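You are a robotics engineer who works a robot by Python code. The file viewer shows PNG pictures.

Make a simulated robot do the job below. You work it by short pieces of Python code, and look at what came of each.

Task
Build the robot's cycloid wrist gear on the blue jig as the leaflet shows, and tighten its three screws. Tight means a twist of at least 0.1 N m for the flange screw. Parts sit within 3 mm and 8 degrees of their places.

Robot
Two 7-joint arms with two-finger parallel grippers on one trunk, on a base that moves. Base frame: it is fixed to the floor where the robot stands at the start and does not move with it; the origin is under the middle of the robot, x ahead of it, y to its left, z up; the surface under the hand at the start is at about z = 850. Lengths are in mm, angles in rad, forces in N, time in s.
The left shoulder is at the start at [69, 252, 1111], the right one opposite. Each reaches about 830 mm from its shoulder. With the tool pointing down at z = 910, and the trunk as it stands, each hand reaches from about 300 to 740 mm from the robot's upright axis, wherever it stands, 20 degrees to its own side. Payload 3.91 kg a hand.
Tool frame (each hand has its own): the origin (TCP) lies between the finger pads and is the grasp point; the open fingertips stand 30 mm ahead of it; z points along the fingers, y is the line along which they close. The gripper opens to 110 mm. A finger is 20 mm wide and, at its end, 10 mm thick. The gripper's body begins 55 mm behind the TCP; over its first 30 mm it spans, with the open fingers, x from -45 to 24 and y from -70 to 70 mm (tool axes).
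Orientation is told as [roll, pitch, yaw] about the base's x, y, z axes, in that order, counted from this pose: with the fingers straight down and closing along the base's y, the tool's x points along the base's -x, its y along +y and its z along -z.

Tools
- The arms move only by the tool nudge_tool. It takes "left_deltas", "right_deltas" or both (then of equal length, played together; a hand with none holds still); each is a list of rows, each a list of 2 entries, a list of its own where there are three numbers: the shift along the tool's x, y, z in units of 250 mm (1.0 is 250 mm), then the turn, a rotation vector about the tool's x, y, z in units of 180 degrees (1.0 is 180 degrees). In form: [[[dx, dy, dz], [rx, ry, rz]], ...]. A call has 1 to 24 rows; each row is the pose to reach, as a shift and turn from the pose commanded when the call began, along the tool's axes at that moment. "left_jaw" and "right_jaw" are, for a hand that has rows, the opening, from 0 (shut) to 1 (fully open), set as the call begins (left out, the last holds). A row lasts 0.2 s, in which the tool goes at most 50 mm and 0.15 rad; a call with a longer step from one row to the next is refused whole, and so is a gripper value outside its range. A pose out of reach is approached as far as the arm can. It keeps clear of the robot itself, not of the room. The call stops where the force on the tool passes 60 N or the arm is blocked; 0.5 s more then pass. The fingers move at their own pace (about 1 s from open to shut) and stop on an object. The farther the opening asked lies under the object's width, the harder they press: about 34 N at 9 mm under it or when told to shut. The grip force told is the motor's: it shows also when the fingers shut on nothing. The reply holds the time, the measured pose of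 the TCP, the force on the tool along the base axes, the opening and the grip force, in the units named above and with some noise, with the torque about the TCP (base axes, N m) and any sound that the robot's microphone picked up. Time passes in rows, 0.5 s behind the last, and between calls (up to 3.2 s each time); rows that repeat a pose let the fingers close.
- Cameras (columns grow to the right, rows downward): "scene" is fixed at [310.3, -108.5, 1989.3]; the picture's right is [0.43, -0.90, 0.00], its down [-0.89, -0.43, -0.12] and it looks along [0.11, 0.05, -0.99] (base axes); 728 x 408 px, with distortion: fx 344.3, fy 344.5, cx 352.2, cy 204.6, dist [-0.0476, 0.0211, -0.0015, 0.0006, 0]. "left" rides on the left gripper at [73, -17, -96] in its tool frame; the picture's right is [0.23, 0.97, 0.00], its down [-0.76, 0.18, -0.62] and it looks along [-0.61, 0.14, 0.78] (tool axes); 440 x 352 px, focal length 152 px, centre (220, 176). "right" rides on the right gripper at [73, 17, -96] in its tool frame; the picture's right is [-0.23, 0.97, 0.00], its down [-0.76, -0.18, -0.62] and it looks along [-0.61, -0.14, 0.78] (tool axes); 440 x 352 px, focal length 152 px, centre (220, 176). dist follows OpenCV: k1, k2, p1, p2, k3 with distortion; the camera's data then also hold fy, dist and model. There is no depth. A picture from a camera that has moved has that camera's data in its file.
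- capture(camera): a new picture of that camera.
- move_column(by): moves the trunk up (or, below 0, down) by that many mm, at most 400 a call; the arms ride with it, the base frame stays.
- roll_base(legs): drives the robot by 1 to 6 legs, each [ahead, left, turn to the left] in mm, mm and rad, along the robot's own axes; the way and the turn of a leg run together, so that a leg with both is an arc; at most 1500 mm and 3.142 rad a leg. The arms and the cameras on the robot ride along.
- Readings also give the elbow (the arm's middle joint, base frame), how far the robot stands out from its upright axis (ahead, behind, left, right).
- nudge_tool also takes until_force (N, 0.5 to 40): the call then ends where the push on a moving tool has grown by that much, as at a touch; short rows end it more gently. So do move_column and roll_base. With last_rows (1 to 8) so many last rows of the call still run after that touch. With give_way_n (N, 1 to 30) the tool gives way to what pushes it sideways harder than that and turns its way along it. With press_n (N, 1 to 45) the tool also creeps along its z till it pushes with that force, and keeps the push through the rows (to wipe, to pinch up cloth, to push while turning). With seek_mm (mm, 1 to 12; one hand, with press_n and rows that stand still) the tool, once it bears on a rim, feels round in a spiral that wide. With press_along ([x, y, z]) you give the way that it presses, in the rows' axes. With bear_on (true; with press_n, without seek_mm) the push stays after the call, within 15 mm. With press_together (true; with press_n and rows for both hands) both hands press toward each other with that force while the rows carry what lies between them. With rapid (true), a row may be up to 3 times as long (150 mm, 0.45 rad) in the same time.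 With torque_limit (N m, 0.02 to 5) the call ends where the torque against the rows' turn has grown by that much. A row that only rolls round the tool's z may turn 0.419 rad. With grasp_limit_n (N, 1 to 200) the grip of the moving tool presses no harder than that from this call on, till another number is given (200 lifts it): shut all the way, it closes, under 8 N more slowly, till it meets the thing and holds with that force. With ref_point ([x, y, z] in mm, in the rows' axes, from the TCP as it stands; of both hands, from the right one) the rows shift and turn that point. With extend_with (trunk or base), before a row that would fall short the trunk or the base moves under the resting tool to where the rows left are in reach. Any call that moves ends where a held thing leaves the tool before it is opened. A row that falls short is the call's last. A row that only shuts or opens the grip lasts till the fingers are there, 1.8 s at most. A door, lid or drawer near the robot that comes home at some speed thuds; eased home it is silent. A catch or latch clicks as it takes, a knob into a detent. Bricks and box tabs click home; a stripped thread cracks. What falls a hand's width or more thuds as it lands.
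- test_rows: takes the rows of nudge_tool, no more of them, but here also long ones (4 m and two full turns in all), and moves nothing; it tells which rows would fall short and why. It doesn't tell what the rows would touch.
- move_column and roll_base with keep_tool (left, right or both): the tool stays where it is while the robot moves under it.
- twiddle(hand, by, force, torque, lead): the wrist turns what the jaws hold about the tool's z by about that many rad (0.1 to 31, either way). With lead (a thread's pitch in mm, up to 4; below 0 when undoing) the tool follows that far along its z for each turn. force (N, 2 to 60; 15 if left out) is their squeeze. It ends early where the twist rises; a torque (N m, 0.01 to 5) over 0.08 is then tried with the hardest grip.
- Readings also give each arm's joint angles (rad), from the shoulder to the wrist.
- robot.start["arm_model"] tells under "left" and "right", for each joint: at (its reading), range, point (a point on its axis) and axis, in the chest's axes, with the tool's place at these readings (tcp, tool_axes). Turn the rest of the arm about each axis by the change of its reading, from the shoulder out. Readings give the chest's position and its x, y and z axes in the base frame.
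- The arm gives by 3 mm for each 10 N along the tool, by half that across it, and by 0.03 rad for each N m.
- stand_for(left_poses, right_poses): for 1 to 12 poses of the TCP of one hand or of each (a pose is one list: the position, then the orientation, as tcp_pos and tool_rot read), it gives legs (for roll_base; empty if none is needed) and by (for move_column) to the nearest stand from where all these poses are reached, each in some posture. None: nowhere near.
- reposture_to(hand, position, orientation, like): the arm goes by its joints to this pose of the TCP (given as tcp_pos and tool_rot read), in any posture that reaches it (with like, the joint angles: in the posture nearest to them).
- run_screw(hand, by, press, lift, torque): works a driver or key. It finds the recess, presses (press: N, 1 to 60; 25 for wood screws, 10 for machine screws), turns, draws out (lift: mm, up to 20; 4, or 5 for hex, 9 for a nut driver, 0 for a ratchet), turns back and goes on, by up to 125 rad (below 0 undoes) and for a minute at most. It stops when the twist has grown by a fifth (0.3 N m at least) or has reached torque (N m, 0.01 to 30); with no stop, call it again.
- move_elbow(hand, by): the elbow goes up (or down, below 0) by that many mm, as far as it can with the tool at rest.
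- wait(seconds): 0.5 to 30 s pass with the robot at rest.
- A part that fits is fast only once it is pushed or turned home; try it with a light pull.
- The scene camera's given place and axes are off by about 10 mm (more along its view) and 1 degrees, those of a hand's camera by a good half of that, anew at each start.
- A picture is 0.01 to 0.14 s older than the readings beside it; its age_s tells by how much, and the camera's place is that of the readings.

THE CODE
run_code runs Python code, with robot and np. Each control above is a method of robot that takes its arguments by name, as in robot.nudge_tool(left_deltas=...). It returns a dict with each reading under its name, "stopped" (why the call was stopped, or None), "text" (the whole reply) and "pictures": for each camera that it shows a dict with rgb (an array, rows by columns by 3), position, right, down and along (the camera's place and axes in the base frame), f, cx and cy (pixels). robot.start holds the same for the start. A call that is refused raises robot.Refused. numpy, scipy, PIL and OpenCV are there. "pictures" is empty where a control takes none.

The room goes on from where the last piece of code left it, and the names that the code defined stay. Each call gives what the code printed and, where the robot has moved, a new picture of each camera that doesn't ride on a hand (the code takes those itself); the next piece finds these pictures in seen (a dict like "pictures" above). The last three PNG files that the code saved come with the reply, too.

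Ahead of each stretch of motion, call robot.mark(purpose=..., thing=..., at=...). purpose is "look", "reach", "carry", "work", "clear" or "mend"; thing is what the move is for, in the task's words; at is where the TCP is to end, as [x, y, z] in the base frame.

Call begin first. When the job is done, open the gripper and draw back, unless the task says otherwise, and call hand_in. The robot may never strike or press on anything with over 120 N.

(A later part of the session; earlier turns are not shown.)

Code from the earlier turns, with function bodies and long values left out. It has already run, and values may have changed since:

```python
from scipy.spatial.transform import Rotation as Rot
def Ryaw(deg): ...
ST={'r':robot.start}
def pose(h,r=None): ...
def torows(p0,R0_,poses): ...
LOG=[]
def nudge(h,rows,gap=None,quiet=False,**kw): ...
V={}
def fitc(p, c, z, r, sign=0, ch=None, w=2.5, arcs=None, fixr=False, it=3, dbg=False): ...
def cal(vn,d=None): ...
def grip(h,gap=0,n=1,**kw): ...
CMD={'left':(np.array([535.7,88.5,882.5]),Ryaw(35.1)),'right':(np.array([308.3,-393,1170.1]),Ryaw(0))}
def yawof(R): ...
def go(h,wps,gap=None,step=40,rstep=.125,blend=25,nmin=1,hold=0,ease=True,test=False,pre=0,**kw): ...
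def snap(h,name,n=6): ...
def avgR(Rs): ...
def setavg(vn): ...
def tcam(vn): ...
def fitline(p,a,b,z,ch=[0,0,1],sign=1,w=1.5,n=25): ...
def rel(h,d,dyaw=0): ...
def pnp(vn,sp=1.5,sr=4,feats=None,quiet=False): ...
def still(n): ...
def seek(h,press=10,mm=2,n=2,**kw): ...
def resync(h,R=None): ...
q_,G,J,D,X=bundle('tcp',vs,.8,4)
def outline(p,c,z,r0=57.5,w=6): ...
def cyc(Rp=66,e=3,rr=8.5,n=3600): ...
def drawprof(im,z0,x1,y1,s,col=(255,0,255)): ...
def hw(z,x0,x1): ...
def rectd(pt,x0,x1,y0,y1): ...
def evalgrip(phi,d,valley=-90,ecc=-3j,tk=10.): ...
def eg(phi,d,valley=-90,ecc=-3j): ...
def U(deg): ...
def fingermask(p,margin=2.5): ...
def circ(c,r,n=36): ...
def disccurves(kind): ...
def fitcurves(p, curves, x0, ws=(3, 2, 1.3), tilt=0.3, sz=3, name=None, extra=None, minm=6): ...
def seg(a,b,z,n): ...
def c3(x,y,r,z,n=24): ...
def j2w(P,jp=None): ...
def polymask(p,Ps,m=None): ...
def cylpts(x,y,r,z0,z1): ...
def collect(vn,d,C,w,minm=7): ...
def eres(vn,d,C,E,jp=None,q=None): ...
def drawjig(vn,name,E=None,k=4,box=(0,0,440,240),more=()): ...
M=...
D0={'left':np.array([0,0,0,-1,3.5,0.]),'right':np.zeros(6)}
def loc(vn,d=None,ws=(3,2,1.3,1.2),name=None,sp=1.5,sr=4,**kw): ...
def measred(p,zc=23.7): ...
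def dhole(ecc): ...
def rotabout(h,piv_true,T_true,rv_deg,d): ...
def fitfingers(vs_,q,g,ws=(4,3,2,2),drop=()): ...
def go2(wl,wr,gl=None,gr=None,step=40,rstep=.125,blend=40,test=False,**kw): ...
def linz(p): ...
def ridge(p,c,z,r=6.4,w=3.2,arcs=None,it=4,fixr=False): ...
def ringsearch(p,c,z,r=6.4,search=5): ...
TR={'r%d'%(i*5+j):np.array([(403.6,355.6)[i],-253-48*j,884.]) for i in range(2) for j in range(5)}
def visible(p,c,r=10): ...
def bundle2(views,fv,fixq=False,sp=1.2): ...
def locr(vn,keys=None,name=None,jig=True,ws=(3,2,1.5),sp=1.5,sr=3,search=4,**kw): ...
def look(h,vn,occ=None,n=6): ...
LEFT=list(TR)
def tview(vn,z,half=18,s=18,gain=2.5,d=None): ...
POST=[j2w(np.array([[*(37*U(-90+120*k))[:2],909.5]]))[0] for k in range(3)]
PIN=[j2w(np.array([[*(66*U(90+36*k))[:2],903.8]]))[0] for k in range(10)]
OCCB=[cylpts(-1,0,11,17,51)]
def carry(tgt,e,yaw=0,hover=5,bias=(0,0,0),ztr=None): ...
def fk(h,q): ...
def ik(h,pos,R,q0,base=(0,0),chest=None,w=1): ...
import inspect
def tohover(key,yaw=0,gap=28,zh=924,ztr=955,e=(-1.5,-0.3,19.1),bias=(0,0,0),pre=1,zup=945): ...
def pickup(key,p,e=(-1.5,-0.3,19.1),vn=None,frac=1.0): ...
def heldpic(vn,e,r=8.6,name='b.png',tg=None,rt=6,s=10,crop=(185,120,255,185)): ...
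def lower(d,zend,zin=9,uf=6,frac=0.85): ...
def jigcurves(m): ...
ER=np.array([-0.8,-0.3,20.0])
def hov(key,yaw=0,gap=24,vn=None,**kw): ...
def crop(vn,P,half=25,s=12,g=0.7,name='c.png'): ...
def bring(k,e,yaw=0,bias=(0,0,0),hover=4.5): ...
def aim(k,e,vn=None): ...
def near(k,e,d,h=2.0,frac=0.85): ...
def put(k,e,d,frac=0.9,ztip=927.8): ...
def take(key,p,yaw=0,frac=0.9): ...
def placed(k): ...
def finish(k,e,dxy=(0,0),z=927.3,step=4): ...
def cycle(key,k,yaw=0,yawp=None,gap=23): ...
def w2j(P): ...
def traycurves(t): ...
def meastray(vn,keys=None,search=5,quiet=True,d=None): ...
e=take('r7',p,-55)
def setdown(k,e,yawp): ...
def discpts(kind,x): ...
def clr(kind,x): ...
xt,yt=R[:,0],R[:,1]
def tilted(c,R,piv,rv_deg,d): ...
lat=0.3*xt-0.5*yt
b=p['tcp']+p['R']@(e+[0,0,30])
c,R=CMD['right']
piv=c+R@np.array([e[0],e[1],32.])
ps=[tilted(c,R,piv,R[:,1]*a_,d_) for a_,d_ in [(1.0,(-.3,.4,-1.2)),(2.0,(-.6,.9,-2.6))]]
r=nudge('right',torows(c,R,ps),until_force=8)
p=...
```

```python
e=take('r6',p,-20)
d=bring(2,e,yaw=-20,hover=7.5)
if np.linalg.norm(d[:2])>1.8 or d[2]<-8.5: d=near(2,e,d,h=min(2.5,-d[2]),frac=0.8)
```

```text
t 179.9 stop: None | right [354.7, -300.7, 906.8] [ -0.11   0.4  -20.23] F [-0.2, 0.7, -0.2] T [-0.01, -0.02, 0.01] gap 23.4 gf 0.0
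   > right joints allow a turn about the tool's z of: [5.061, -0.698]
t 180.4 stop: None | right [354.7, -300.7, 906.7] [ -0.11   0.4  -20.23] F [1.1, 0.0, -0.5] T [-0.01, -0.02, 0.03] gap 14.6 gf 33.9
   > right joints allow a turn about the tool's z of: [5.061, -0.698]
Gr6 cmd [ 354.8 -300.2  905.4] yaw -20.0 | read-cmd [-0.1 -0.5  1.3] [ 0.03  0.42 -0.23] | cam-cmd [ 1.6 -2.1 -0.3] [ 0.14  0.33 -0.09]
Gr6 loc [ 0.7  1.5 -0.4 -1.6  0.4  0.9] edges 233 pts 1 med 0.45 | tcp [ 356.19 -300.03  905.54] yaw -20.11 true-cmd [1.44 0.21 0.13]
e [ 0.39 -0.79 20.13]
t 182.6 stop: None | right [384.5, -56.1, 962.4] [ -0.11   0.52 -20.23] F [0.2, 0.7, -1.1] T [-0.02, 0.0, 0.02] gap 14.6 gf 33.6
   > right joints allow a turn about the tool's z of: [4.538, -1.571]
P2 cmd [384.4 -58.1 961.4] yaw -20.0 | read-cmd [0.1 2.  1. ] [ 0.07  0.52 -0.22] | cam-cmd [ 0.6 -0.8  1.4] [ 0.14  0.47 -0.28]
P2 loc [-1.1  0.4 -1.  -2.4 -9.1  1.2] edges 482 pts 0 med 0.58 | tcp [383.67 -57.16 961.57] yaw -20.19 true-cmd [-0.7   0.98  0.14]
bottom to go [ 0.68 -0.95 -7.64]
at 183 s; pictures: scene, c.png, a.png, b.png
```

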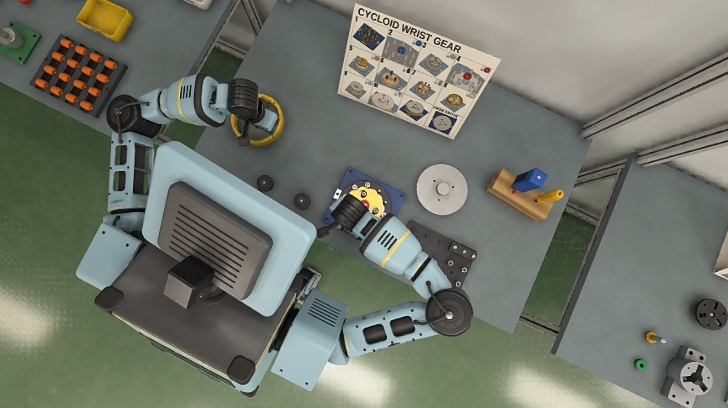

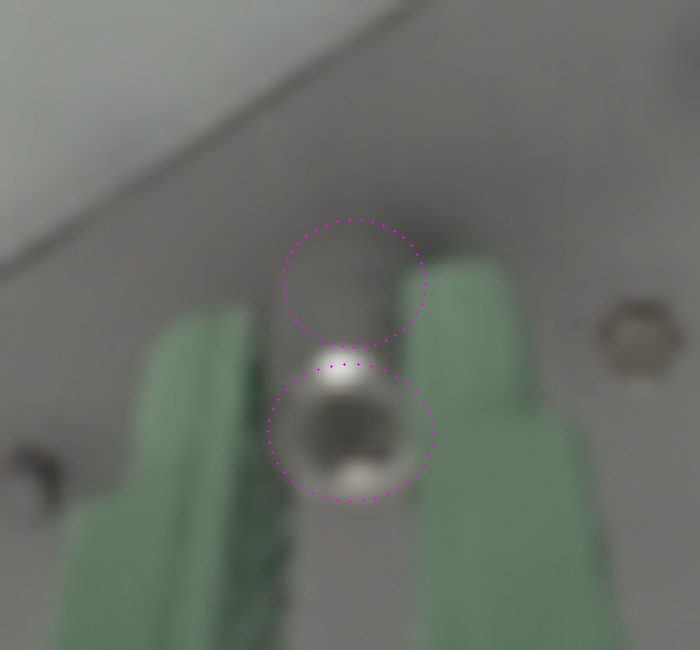

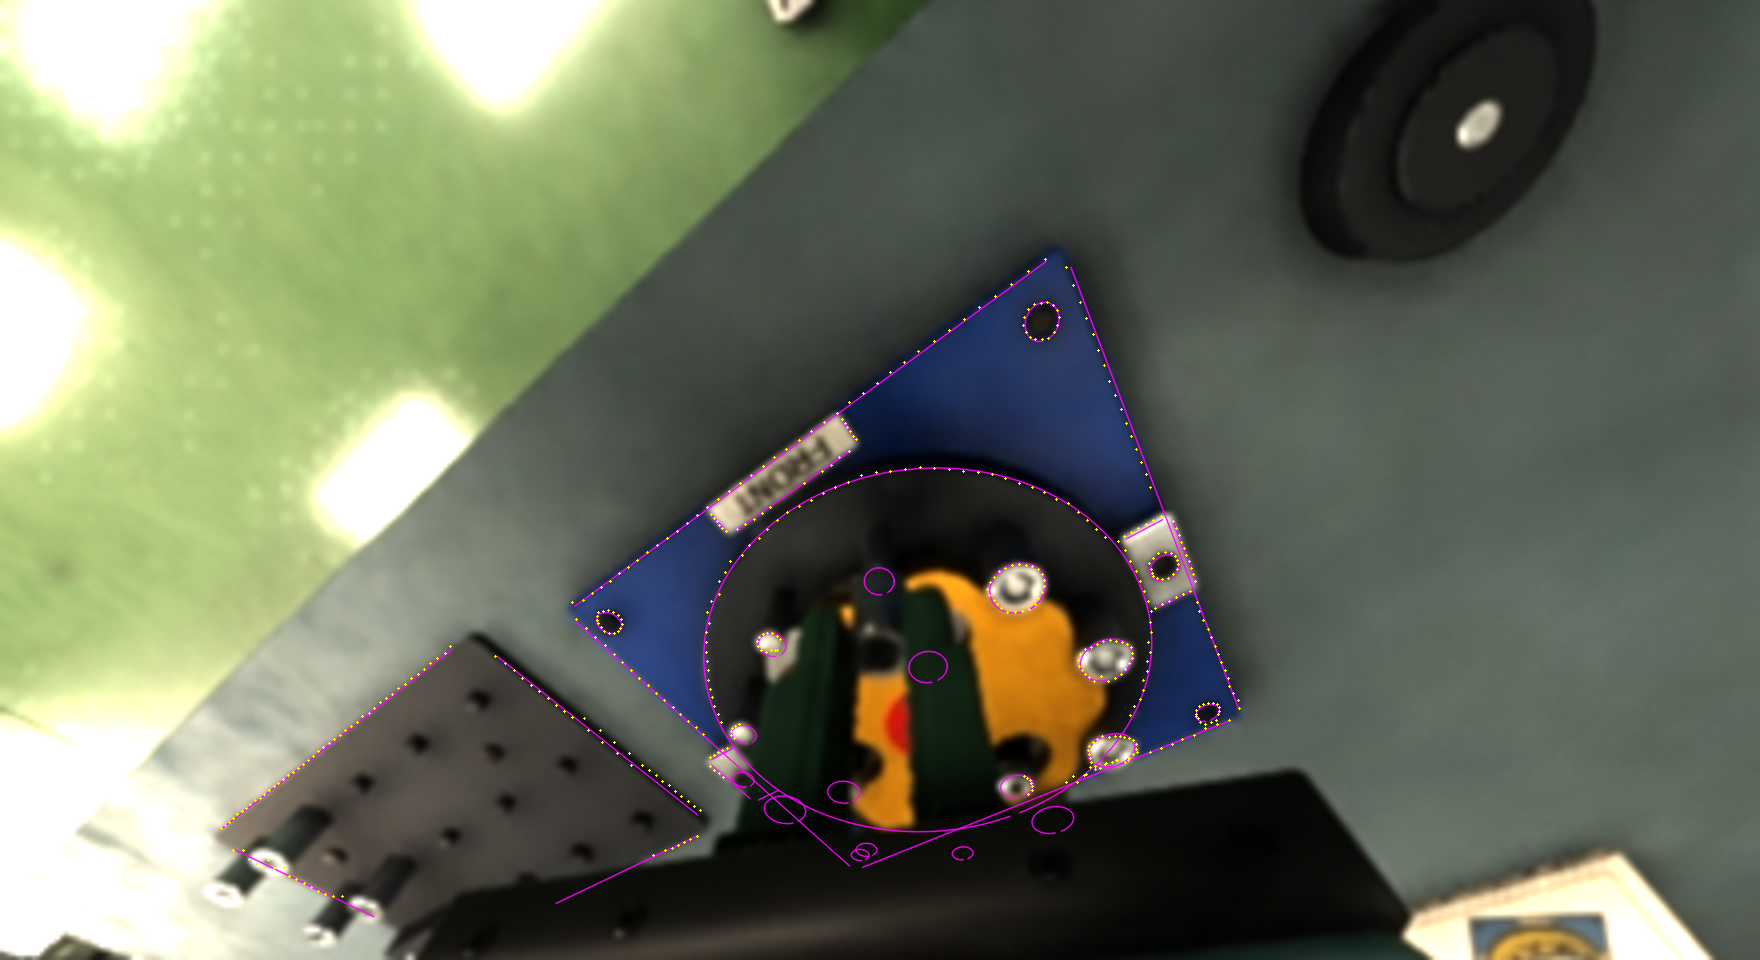

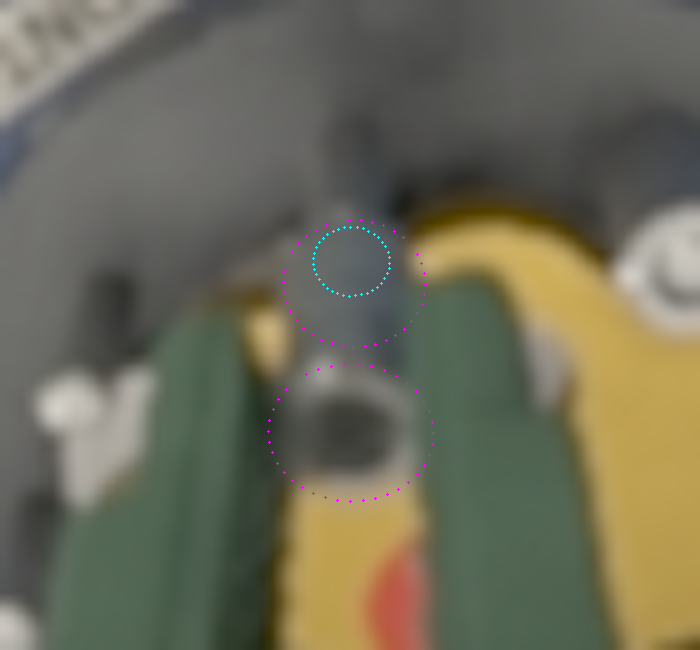

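```python
TSK=('t0','t1','t2','t3')
def aim(k,e,vn=None,snap_=True):
    vn=vn or 'P%d'%k
    if snap_:look('right',vn,OCCB)
    V[vn]['skip']=TSK;p=locr(vn,keys=None,name='a.png')
    d=PIN[k]-(p['tcp']+p['R']@(e+[0,0,30]));print('bottom to go',d.round(2))
    heldpic(vn,e,r=8,tg=PIN[k],rt=4.45);return d
d=aim(2,e,snap_=False)
def check(k,e):
    vn='I%d'%k;look('right',vn,OCCB);V[vn]['skip']=TSK;p=locr(vn,keys=None)
    b=p['tcp']+p['R']@(e+[0,0,30]);print('bottom at',b.round(2),'off',(b-PIN[k])[:2].round(2))
    heldpic(vn,e,r=8,tg=PIN[k],rt=4.45);return b
def put2(k,e,d,out,tilt=2.0,frac=0.9,zb_end=878.8):
    c,R=CMD['right'];xy=c[:2]+d[:2]*frac;z0=c[2]+d[2]   # TCP z with the foot at the pin's top
    sg=np.sign(R[:2,0]@U(out)[:2]);ax=R[:,1]*sg
    dep=[d[2]*.65];x=dep[0]
    while x<3.5:x+=2.2;dep.append(x)
    dep+=[x+3.5,12,15,17.2,19.4,21.6,903.8-zb_end]
    ps=[]
    for x in dep:
        a=np.interp(x,[6,15,21.6,25],[0,tilt,tilt,tilt*.3]);P=np.r_[xy,z0-x];piv=P+R@np.array([e[0],e[1],e[2]+30-x])
        ps.append(tilted(P,R,piv,ax*a,(0,0,0)))
    r=nudge('right',torows(c,R,ps),until_force=7);CMD['right']=ps[-1]
    if r['stopped']:resync('right')
    check(k,e);return r
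r=put2(2,e,d,142)
```

```text
P2 loc [-1.1  0.9 -0.8 -6.7 -8.6 -1.8] edges 393 pts 0 med 0.56 | tcp [383.64 -56.58 961.77] yaw -20.36 true-cmd [-0.74  1.56  0.34]
bottom to go [ 0.74 -1.32 -7.84]
t 185.1 stop: stopped in row 10 (right hand): the force on the tool changed by as much as was asked; the commanded pose now lies on the row's line, as far along as the tool got | right [384.0, -58.1, 940.3] [ -0.23   2.18 -20.23] F [-2.5, -0.2, -1.3] T [-0.04, -0.02, 0.01] gap 14.5 gf 33.8
   > right joints allow a turn about the tool's z of: [4.538, -1.571]
   > stopped in row 10 (right hand): the force on the tool changed by as much as was asked; the commanded pose now lies on the row's line, as far along as the tool got
I2 cmd [385.2 -59.2 940. ] yaw -20.2 | read-cmd [-1.2  1.1  0.3] [-0.05  0.01 -0.02] | cam-cmd [ 1.2 -1.1 -0.3] [ 0.05 -0.01  0.02]
I2 loc [-0.6  1.3 -0.7 -1.9 -9.7 -3.1] edges 332 pts 0 med 0.58 | tcp [384.56 -57.83 939.29] yaw -20.37 true-cmd [-0.64  1.34 -0.67]
bottom at [382.73 -57.55 889.19] off [-1.18  0.74]
at 185 s; pictures: scene, a.png, b.png
```

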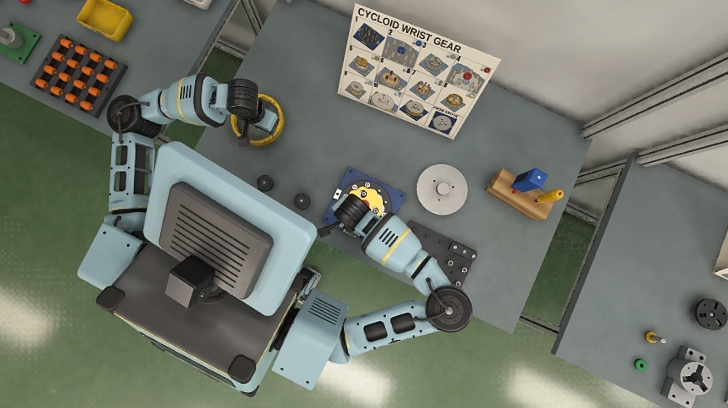

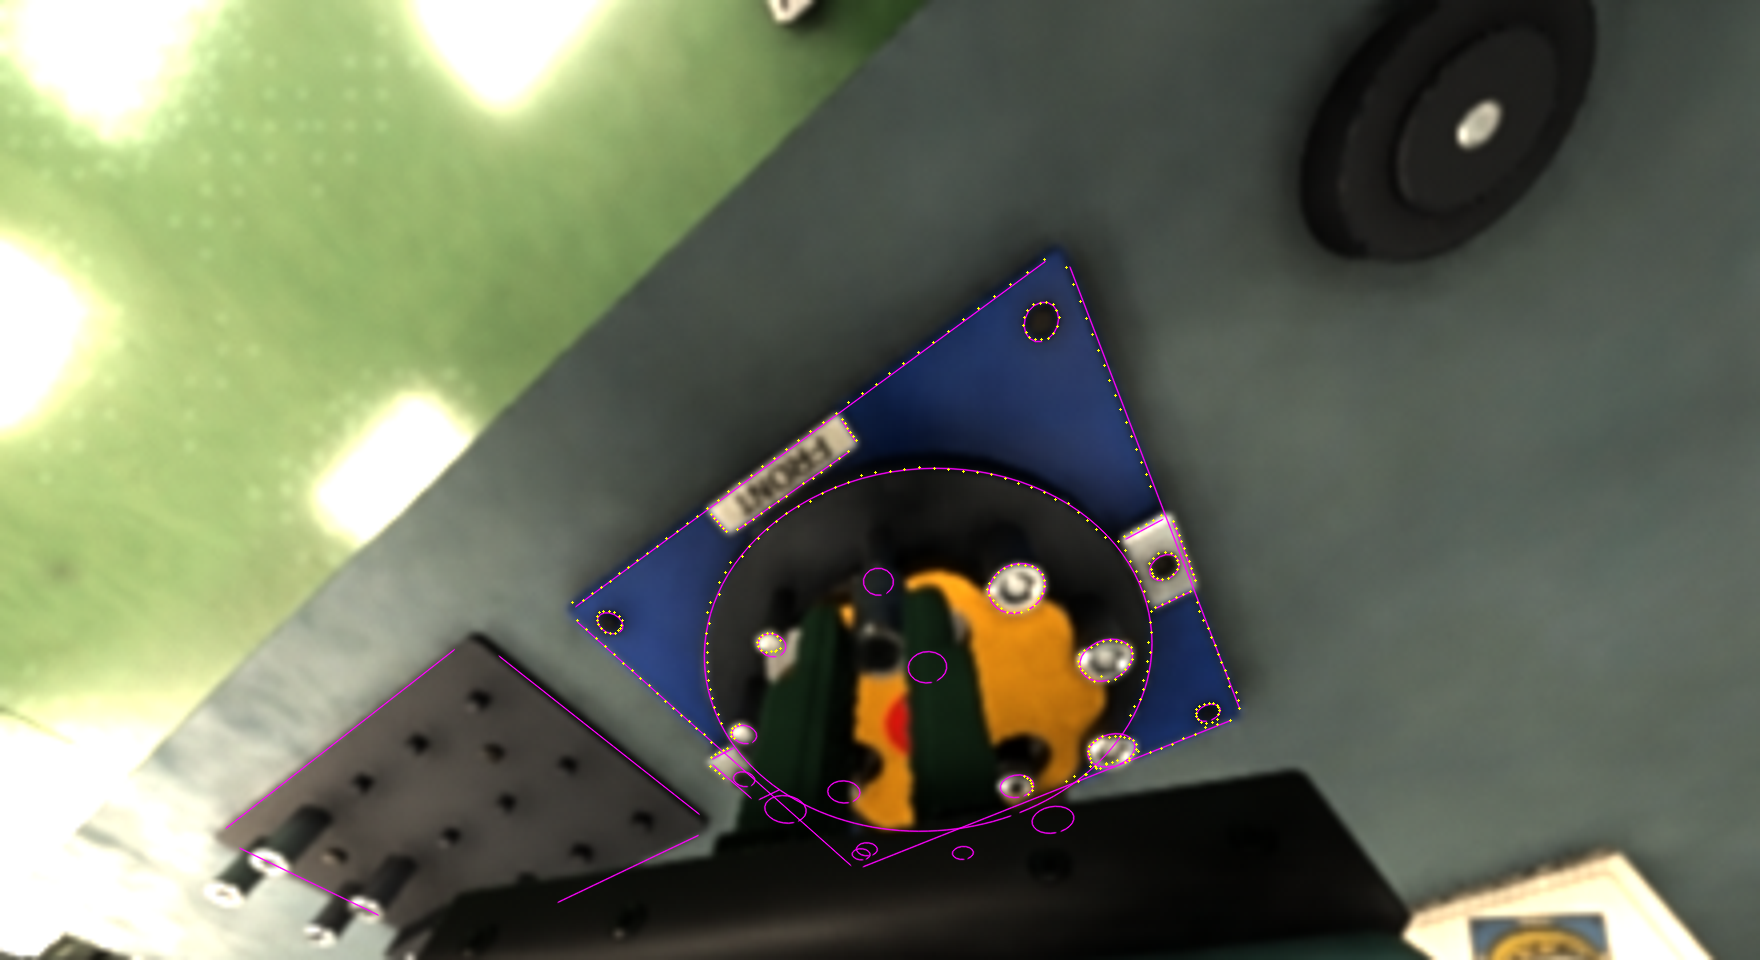

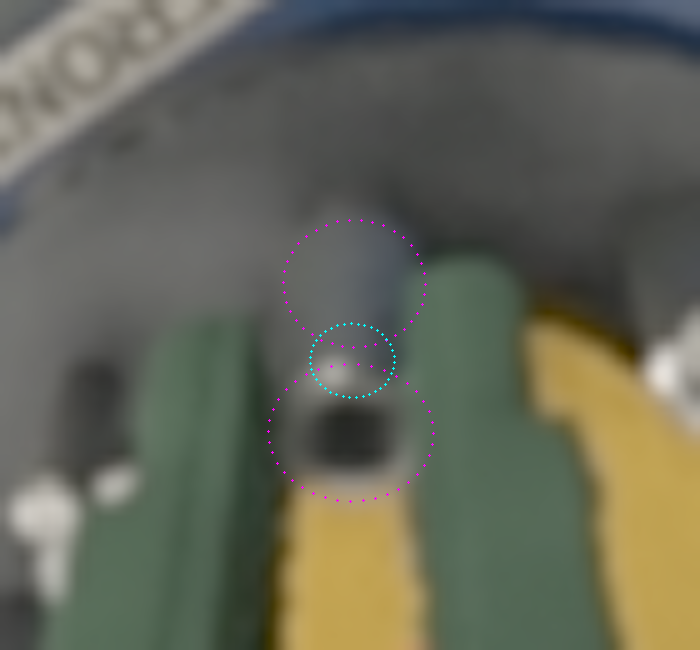

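```python
def cont(k,e,zb,steps,uf=11):
    # steps: (foot z, extra tilt about tool y in deg, dx, dy)
    c,R=CMD['right'];ps=[]
    for z,a,dx,dy in steps:
        P=c+[dx,dy,z-zb];piv=P+R@np.array([e[0],e[1],e[2]+30-(903.8-z)]);ps.append(tilted(P,R,piv,R[:,1]*a,(0,0,0)))
    r=nudge('right',torows(c,R,ps),until_force=uf);CMD['right']=ps[-1]
    if r['stopped']:resync('right')
    return r,check(k,e)
r,b=cont(2,e,889.2,[(887.5,-.4,-.4,0),(885.8,-.5,-.5,0),(884.1,-.5,-.5,0),(882.4,-.6,-.5,0),(880.7,-1.3,-.4,0),(878.8,-2,-.2,0)])
```

```text
t 186.7 stop: None | right [383.7, -58.1, 932.2] [ -0.17   0.57 -20.  ] F [-2.9, 1.5, -0.1] T [0.04, 0.06, -0.03] gap 14.5 gf 34.2
   > right joints allow a turn about the tool's z of: [4.538, -1.571]
I2 cmd [384.2 -58.9 929.6] yaw -20.2 | read-cmd [-0.5  0.8  2.6] [0.14 0.36 0.2 ] | cam-cmd [ 0.8 -1.9  1.9] [0.19 0.32 0.09]
I2 loc [-0.9  1.9 -1.  -1.8 -5.4 -4.6] edges 327 pts 0 med 0.55 | tcp [383.44 -57.53 930.9 ] yaw -20.31 true-cmd [-0.73  1.34  1.31]
bottom at [382.74 -57.71 880.77] off [-1.16  0.58]
at 187 s; pictures: scene, b.png
```

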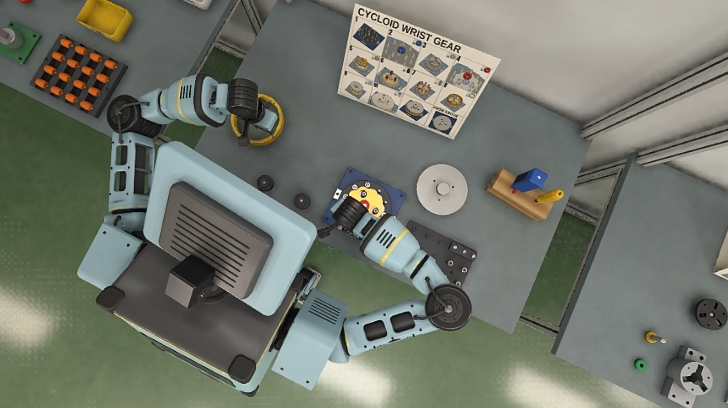

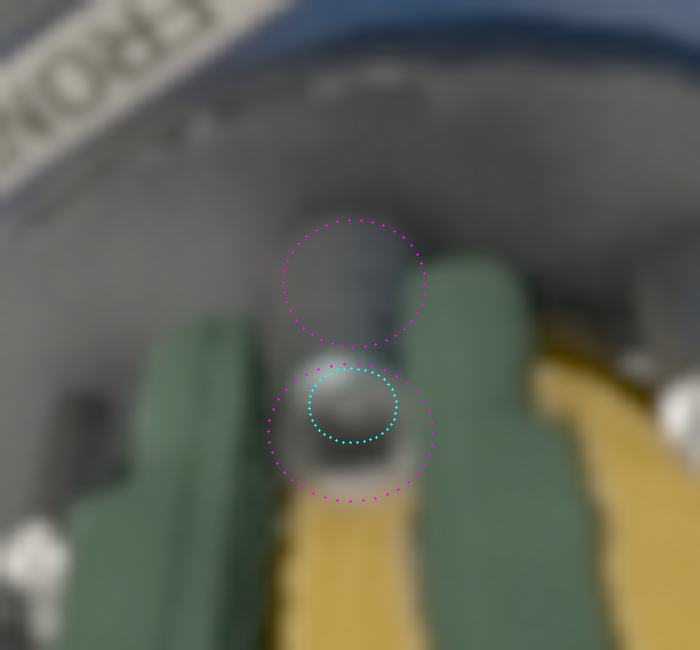

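```python
placed(2)
p,d=hov('r8',yaw=-15,gap=23)
print(seen['scene']['rgb'].shape)
```

```text
t 189.7 stop: None | right [354.9, -396.7, 923.3] [  0.06   0.23 -15.01] F [0.1, 0.5, -1.1] T [0.04, 0.02, -0.01] gap 23.1 gf 0.1
   > right joints allow a turn about the tool's z of: [5.585, -0.349]
Hr8 cmd [ 354.6 -396.2  924. ] yaw -15.0 | read-cmd [ 0.3 -0.5 -0.7] [ 0.11  0.21 -0.01] | cam-cmd [ 2.  -3.7 -1.3] [0.22 0.   0.02]
Hr8 loc [ 2.  -0.9  0.9 15.6 11.8  3.4] edges 153 pts 0 med 0.30 | tcp [ 357.76 -399.17  923.87] yaw -14.79 true-cmd [ 3.14 -3.02 -0.13]
to go [ -2.87   2.64 -18.45]
(408, 728, 3)
at 190 s; pictures: scene, a.png
```

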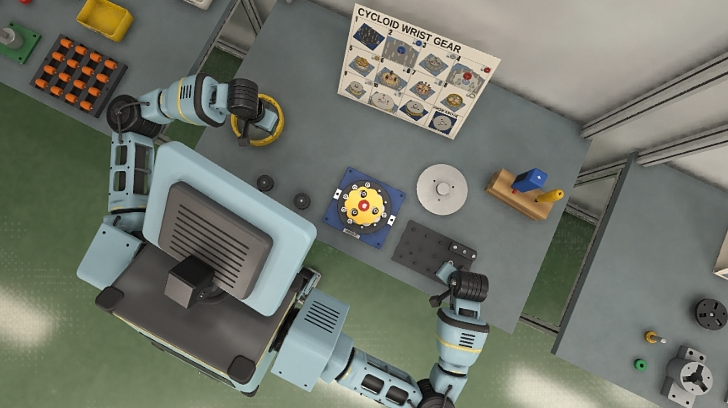

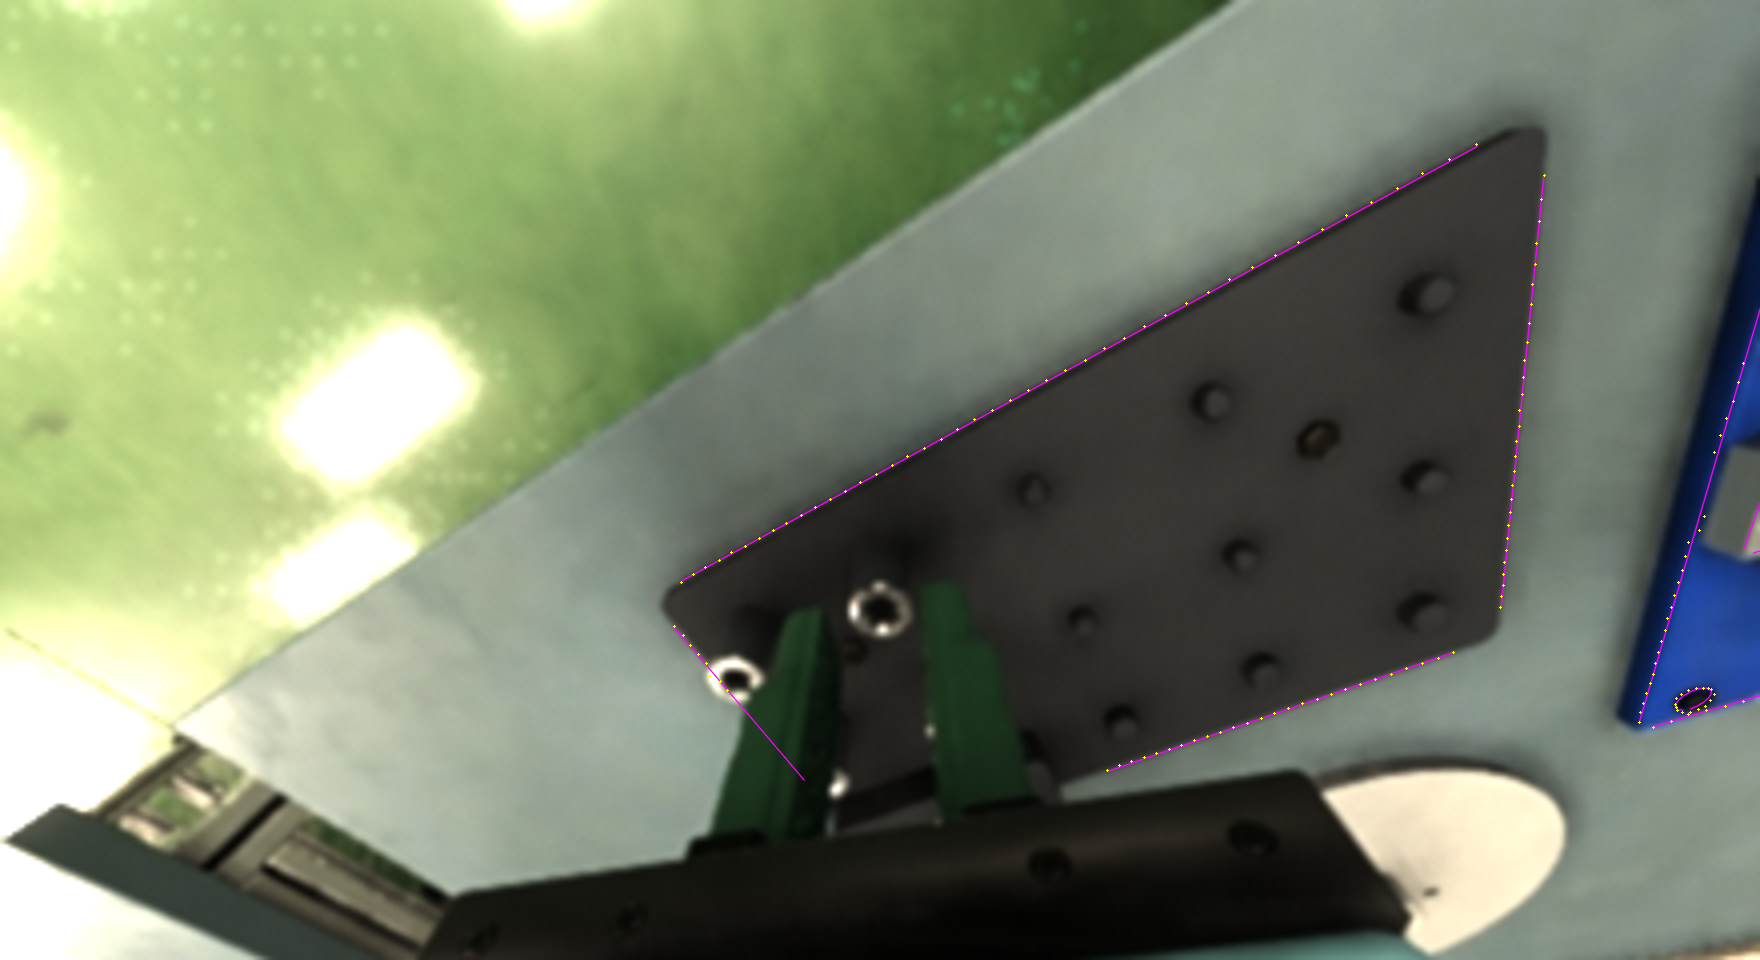

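```python
def trayloc(vn,key,direct=True):
    p0=cal(vn,D0['right']);sk=[k for k in jigcurves(M)] if p0['position'][1]<-330 else []
    if p0['position'][0]<325: sk.append('t0')
    V[vn]['skip']=tuple(sk);p=locr(vn,keys=[k for k in LEFT if k!=key] or None,sr=1.0,sp=1.2)
    f=ridge(p,ringsearch(p,TR[key],885.4,6.4,4),885.4);f2=fitc(p,f['c'][:2],885.4,4.9,1,w=1.5)
    print(' ring',(f['c']-TR[key]).round(2),round(f['res'],2),f['n'],'| bore',None if f2 is None else ((f2['c']-TR[key]).round(2),round(f2['r'],2),round(f2['res'],2)))
    return p,f,f2
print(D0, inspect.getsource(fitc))
p,f,f2=trayloc('Hr8','r8')
print(cal('Hr8',D0['right'])['tcp'],V['Hr8']['rtcp'])
```

```text
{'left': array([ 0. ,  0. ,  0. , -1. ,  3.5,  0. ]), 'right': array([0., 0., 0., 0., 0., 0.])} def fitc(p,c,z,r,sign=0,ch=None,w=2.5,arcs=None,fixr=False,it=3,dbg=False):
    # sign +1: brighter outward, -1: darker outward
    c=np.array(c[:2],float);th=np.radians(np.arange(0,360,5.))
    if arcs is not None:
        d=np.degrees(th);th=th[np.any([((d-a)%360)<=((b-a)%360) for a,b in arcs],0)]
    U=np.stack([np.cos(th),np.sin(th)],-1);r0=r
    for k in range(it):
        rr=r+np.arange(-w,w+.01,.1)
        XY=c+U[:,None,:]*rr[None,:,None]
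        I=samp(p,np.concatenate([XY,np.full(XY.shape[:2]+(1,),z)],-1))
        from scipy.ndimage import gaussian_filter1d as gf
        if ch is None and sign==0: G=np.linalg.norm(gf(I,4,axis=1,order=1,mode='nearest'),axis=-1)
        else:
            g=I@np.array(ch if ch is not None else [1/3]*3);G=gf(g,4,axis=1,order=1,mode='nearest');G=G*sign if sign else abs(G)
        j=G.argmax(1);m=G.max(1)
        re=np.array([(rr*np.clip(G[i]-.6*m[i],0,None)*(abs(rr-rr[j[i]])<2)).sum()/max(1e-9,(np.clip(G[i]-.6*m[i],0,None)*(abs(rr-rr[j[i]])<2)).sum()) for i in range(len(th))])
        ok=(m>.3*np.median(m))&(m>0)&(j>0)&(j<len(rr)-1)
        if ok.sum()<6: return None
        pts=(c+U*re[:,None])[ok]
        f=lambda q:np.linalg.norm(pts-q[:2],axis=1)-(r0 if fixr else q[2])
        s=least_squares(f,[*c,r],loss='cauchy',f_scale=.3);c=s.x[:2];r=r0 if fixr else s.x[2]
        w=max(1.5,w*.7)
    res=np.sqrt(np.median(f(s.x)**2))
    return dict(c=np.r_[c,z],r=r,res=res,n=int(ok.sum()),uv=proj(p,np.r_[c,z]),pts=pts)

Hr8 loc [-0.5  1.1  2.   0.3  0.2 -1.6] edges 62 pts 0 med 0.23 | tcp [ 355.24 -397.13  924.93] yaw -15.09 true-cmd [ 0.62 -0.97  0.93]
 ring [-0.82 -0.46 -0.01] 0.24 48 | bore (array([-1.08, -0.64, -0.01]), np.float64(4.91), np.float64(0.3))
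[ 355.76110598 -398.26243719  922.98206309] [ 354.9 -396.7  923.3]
at 190 s; pictures: none, as the robot has not moved
```

```python
def take2(key,p,f,yaw):
    R=Ryaw(yaw);c=p['tcp']-(f['c']-TR[key]);c[2]=(p['tcp'][2]+ST['r']['right_tcp_pos'][2]-.3)/2
    CMD['right']=(c.copy(),avgR([p['R'],pose('right')[1]]))
    t=np.array(TR[key],float)-R@ER;d=t-c;d[:2]*=.9
    go('right',[(c+[d[0],d[1],d[2]*.3],R),(c+d,R)],step=12,blend=0);r=grip('right')
    assert 13.8<r['right_finger_gap']<16.5
    vn='G'+key;look('right',vn,OCCB);LEFT.remove(key)
    return meas_e(vn,key)
def meas_e(vn,key):
    p0=cal(vn,D0['right']);sk=[k for k in jigcurves(M)] if p0['position'][1]<-330 else []
    if p0['position'][0]<325: sk.append('t0')
    V[vn]['skip']=tuple(sk);p=locr(vn,keys=LEFT or None,sr=1.0,sp=1.2)
    e=p['R'].T@(np.array(TR[key])-p['tcp']);print('e by tray',e.round(2))
    ez=(e[2]+V[vn]['rtcp'][2]-.7-885.4)/2;z=p['tcp'][2]-ez
    c=p['tcp']+p['R']@[e[0],-.3,ez];y0=yawof(p['R'])
    f2=fitc(p,c[:2],z,4.9,1,w=2,fixr=True,arcs=[(y0-55,y0+55),(y0+125,y0+235)])
    e2=p['R'].T@(f2['c']-p['tcp']);print('e direct',e2.round(2),round(f2['res'],2),f2['n'])
    e=np.array([e2[0],-.3,ez]);heldpic(vn,e,r=8,name='c.png');return e
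for vn,key in [('Gr0','r0'),('Gr1','r1'),('Gr2','r2'),('Gr5','r5'),('Gr7','r7'),('Gr6','r6')]:
    sv=D[vn].copy();meas_e(vn,key);D[vn]=sv
e=take2('r8',p,f,-15)
```

```text
Gr0 loc [ 0.1  0.8 -0.5  0.5 -0.1 -1.2] edges 247 pts 4 med 0.62 | tcp [ 403.58 -253.56  904.51] yaw -0.11 true-cmd [-0.08  1.79 -1.27]
e by tray [ 0.01  0.77 19.11]
e direct [ 1.43 -0.2  19.26] 0.17 38
Gr1 loc [ 0.3  1.  -0.7  0.6 -0.3 -2. ] edges 208 pts 3 med 0.39 | tcp [ 401.74 -299.67  904.63] yaw -0.13 true-cmd [-1.07  0.8  -0.78]
e by tray [-1.7  -1.02 19.22]
e direct [-1.63 -0.43 18.96] 0.15 43
Gr2 loc [ 0.5  0.8  0.1  1.   0.4 -0.5] edges 174 pts 4 med 0.39 | tcp [ 403.31 -348.21  904.67] yaw -0.02 true-cmd [ 0.78  0.32 -0.74]
e by tray [-0.1  -0.42 19.26]
e direct [ 0.5  -1.03 19.19] 0.37 40
Gr5 loc [ 0.   0.4 -0.2 -0.6 -0.4  0.5] edges 204 pts 4 med 0.72 | tcp [ 355.86 -253.74  907.04] yaw -0.13 true-cmd [ 1.05 -1.51  1.63]
e by tray [ 0.36  1.14 21.63]
e direct [ 0.3   1.1  21.81] 0.25 44
Gr7 loc [ 0.   1.4  0.1  0.1  0.  -2.8] edges 54 pts 0 med 0.15 | tcp [ 351.26 -332.8   906.95] yaw -55.10 true-cmd [ 1.27 -0.84  1.54]
e by tray [ 0.34 -0.64 21.55]
e direct [ 0.31 -0.25 21.58] 0.11 43
Gr6 loc [-0.2  1.4 -0.1 -0.6  0.5 -2.1] edges 190 pts 1 med 0.54 | tcp [ 355.37 -300.1   905.78] yaw -20.28 true-cmd [0.61 0.13 0.37]
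e by tray [-0.37 -0.45 20.37]
e direct [ 0.26  0.76 20.48] 0.25 44
t 190.6 stop: None | right [354.5, -395.3, 905.9] [  0.     0.06 -14.61] F [-0.8, 0.6, 0.0] T [-0.02, 0.02, 0.01] gap 23.1 gf 0.1
   > right joints allow a turn about the tool's z of: [5.585, -0.349]
t 191.2 stop: None | right [354.3, -395.3, 905.9] [  0.     0.06 -14.61] F [0.3, 0.2, 0.2] T [0.03, -0.03, -0.03] gap 14.4 gf 34.1
   > right joints allow a turn about the tool's z of: [5.585, -0.349]
Gr8 cmd [ 354.8 -396.2  905.4] yaw -15.0 | read-cmd [-0.5  0.9  0.5] [0.01 0.06 0.39] | cam-cmd [ 1.9 -1.4  1.4] [0.08 0.06 0.46]
Gr8 loc [-0.8  0.8 -0.   0.1  0.3 -1. ] edges 55 pts 0 med 0.21 | tcp [ 354.74 -395.72  906.33] yaw -14.64 true-cmd [-0.02  0.48  0.93]
e by tray [-0.82 -0.77 20.92]
e direct [ 0.07 -0.35 20.36] 0.21 41
at 191 s; pictures: scene, c.png
```

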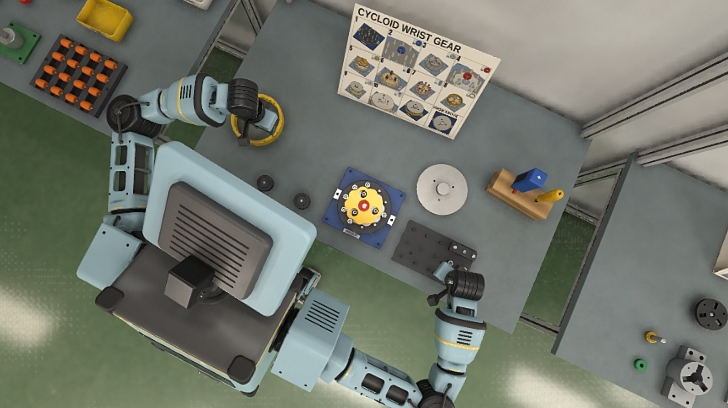

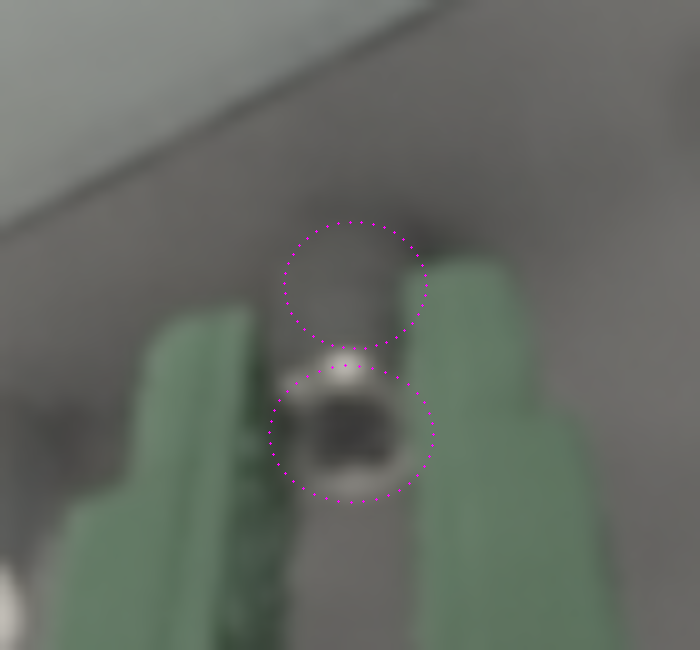

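```python
e[0]=-0.25
def aim(k,e,vn=None,snap_=True):
    vn=vn or 'P%d'%k
    if snap_:look('right',vn,OCCB)
    V[vn]['skip']=TSK;p=locr(vn,keys=None,name='a.png',sr=1.5)
    d=PIN[k]-(p['tcp']+p['R']@(e+[0,0,30]));print('bottom to go',d.round(2),'tilt',np.degrees(p['R'][:2,2]).round(2))
    heldpic(vn,e,r=8,tg=PIN[k],rt=4.45);return d
print(aim(2,np.array([0.39,-.3,20.13]),snap_=False))
d=bring(3,e,yaw=-10,hover=7.5)
if np.linalg.norm(d[:2])>1.8 or d[2]<-8.5: d=near(3,e,d,h=min(2.5,-d[2]),frac=0.8)
```

```text
P2 loc [-1.1  0.9 -0.8 -6.5 -8.5 -1.7] edges 393 pts 0 med 0.57 | tcp [383.64 -56.6  961.77] yaw -20.35 true-cmd [-0.73  1.54  0.34]
bottom to go [ 0.74 -1.31 -7.85] tilt [-0.01 -0.27]
[ 0.74096969 -1.30757339 -7.84525316]
t 193.6 stop: None | right [383.1, -95.8, 963.0] [-0.17  0.23 -9.68] F [-0.6, -0.2, -0.1] T [-0.01, 0.0, 0.0] gap 14.4 gf 33.6
   > right joints allow a turn about the tool's z of: [4.712, -1.222]
P3 cmd [383.7 -98.7 961.7] yaw -10.0 | read-cmd [-0.6  2.9  1.3] [-0.13  0.26  0.32] | cam-cmd [ 0.4 -0.6 -0. ] [-0.12  0.19  0.39]
P3 loc [-0.9  0.3 -1.1 -1.1 -2.8 -2.9] edges 416 pts 0 med 0.49 | tcp [382.67 -97.26 961.25] yaw -9.81 true-cmd [-1.01  1.47 -0.41]
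bottom to go [ 1.06 -1.31 -7.09] tilt [-0.06 -0.18]
at 194 s; pictures: scene, a.png, b.png
```

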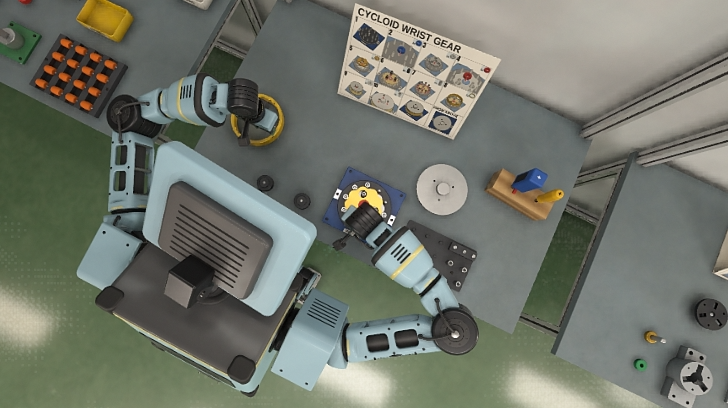

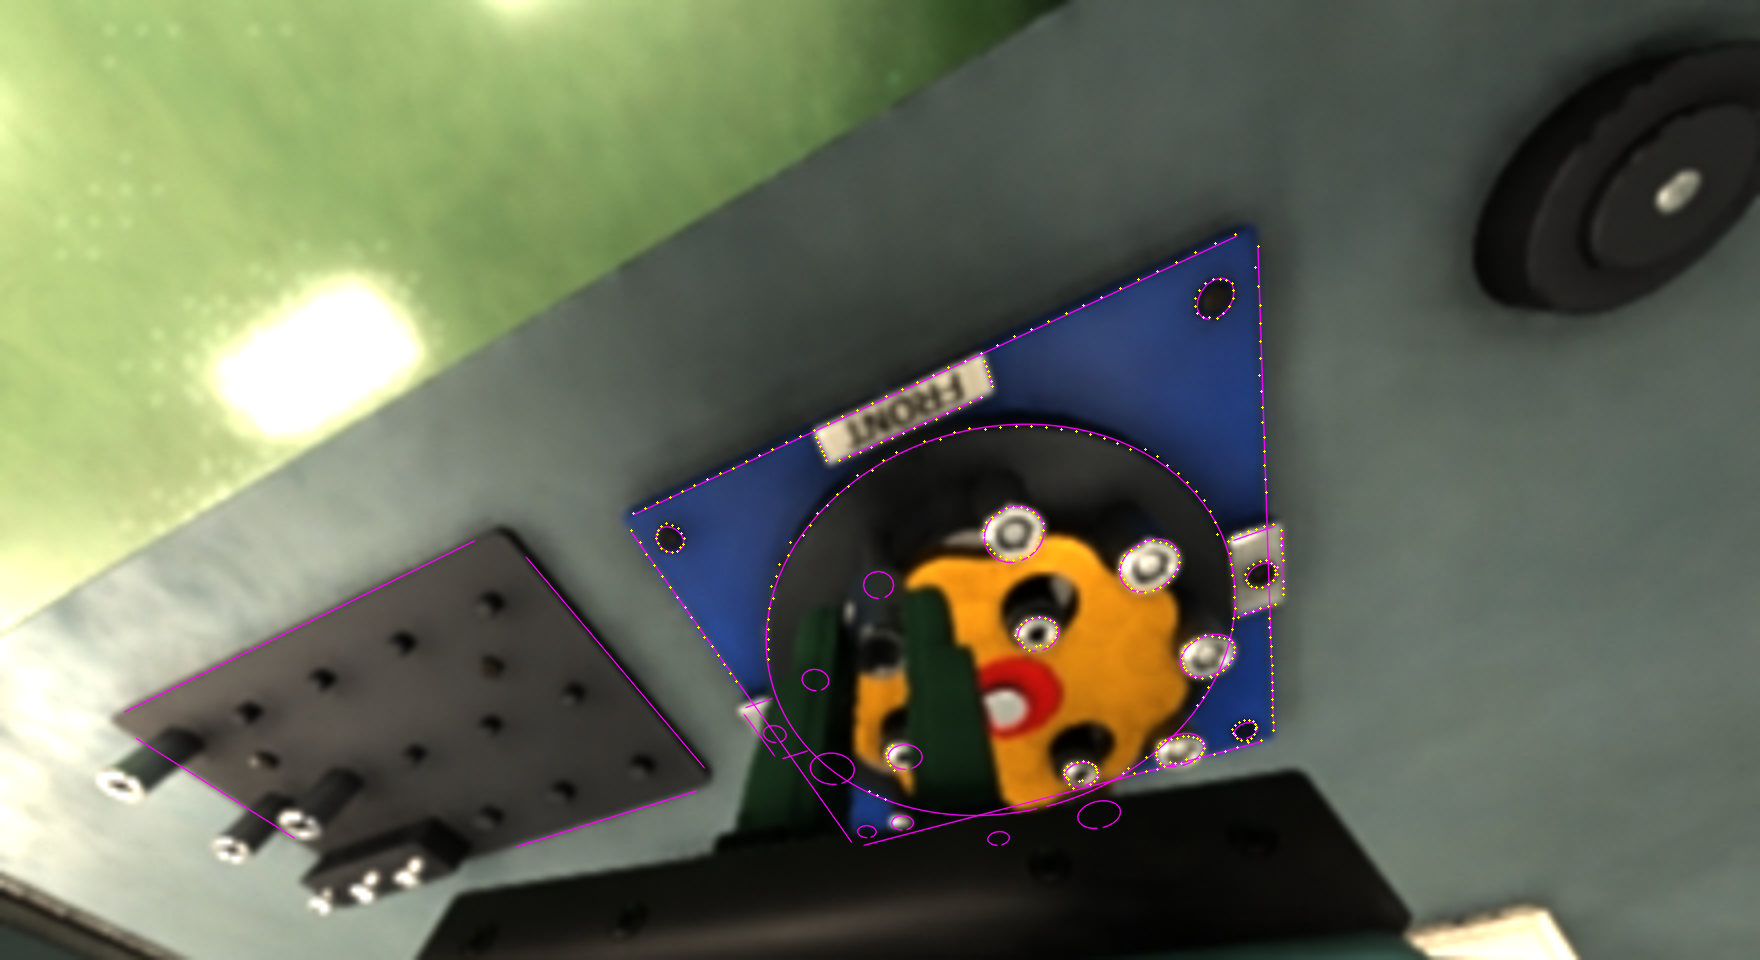

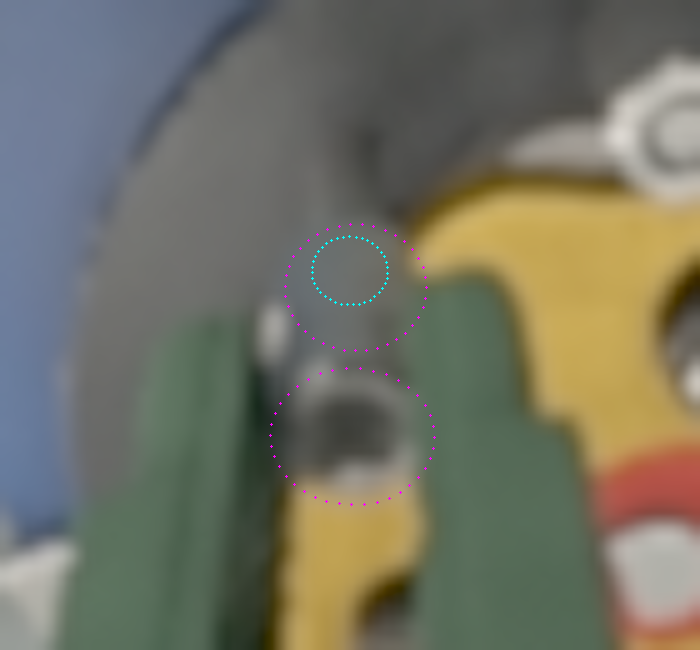

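```python
def put2(k,e,d,out,tilt=1.5,frac=0.9,zb_end=878.5,uf=10):
    c,R=CMD['right'];xy=c[:2]+d[:2]*frac;z0=c[2]+d[2]
    sg=np.sign(R[:2,0]@U(out)[:2]);ax=R[:,1]*sg
    dep=[d[2]*.65];x=dep[0]
    while x<3.5:x+=2.0;dep.append(x)
    dep+=[x+3.5,12,15,17,19,21,23,903.8-zb_end]
    ps=[]
    for x in dep:
        a=np.interp(x,[8,16,21.5,25],[0,tilt,tilt,tilt*.2]);P=np.r_[xy,z0-x];piv=P+R@np.array([e[0],e[1],e[2]+30-x])
        ps.append(tilted(P,R,piv,ax*a,(0,0,0)))
    r=nudge('right',torows(c,R,ps),until_force=uf);CMD['right']=ps[-1]
    if r['stopped']:resync('right')
    return r,check(k,e)
r,b=put2(3,e,d*[0.45,0.9,1],171)
```

```text
t 196.8 stop: None | right [384.1, -98.3, 930.0] [-0.06  0.34 -9.68] F [0.1, 0.3, -0.2] T [-0.02, -0.01, -0.01] gap 14.4 gf 34.4
   > right joints allow a turn about the tool's z of: [4.712, -1.222]
I3 cmd [384.2 -99.8 929.3] yaw -10.0 | read-cmd [-0.1  1.5  0.7] [-0.05  0.05  0.32] | cam-cmd [-0.  -1.3 -0.1] [-0.04 -0.01  0.34]
I3 loc [-0.7  1.1  0.3 -0.9 -3.2 -3.3] edges 325 pts 0 med 0.53 | tcp [383.46 -98.62 929.87] yaw -9.86 true-cmd [-0.77  1.21  0.6 ]
bottom at [383.54 -98.99 879.51] off [-0.33  0.08]
at 197 s; pictures: scene, b.png
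```

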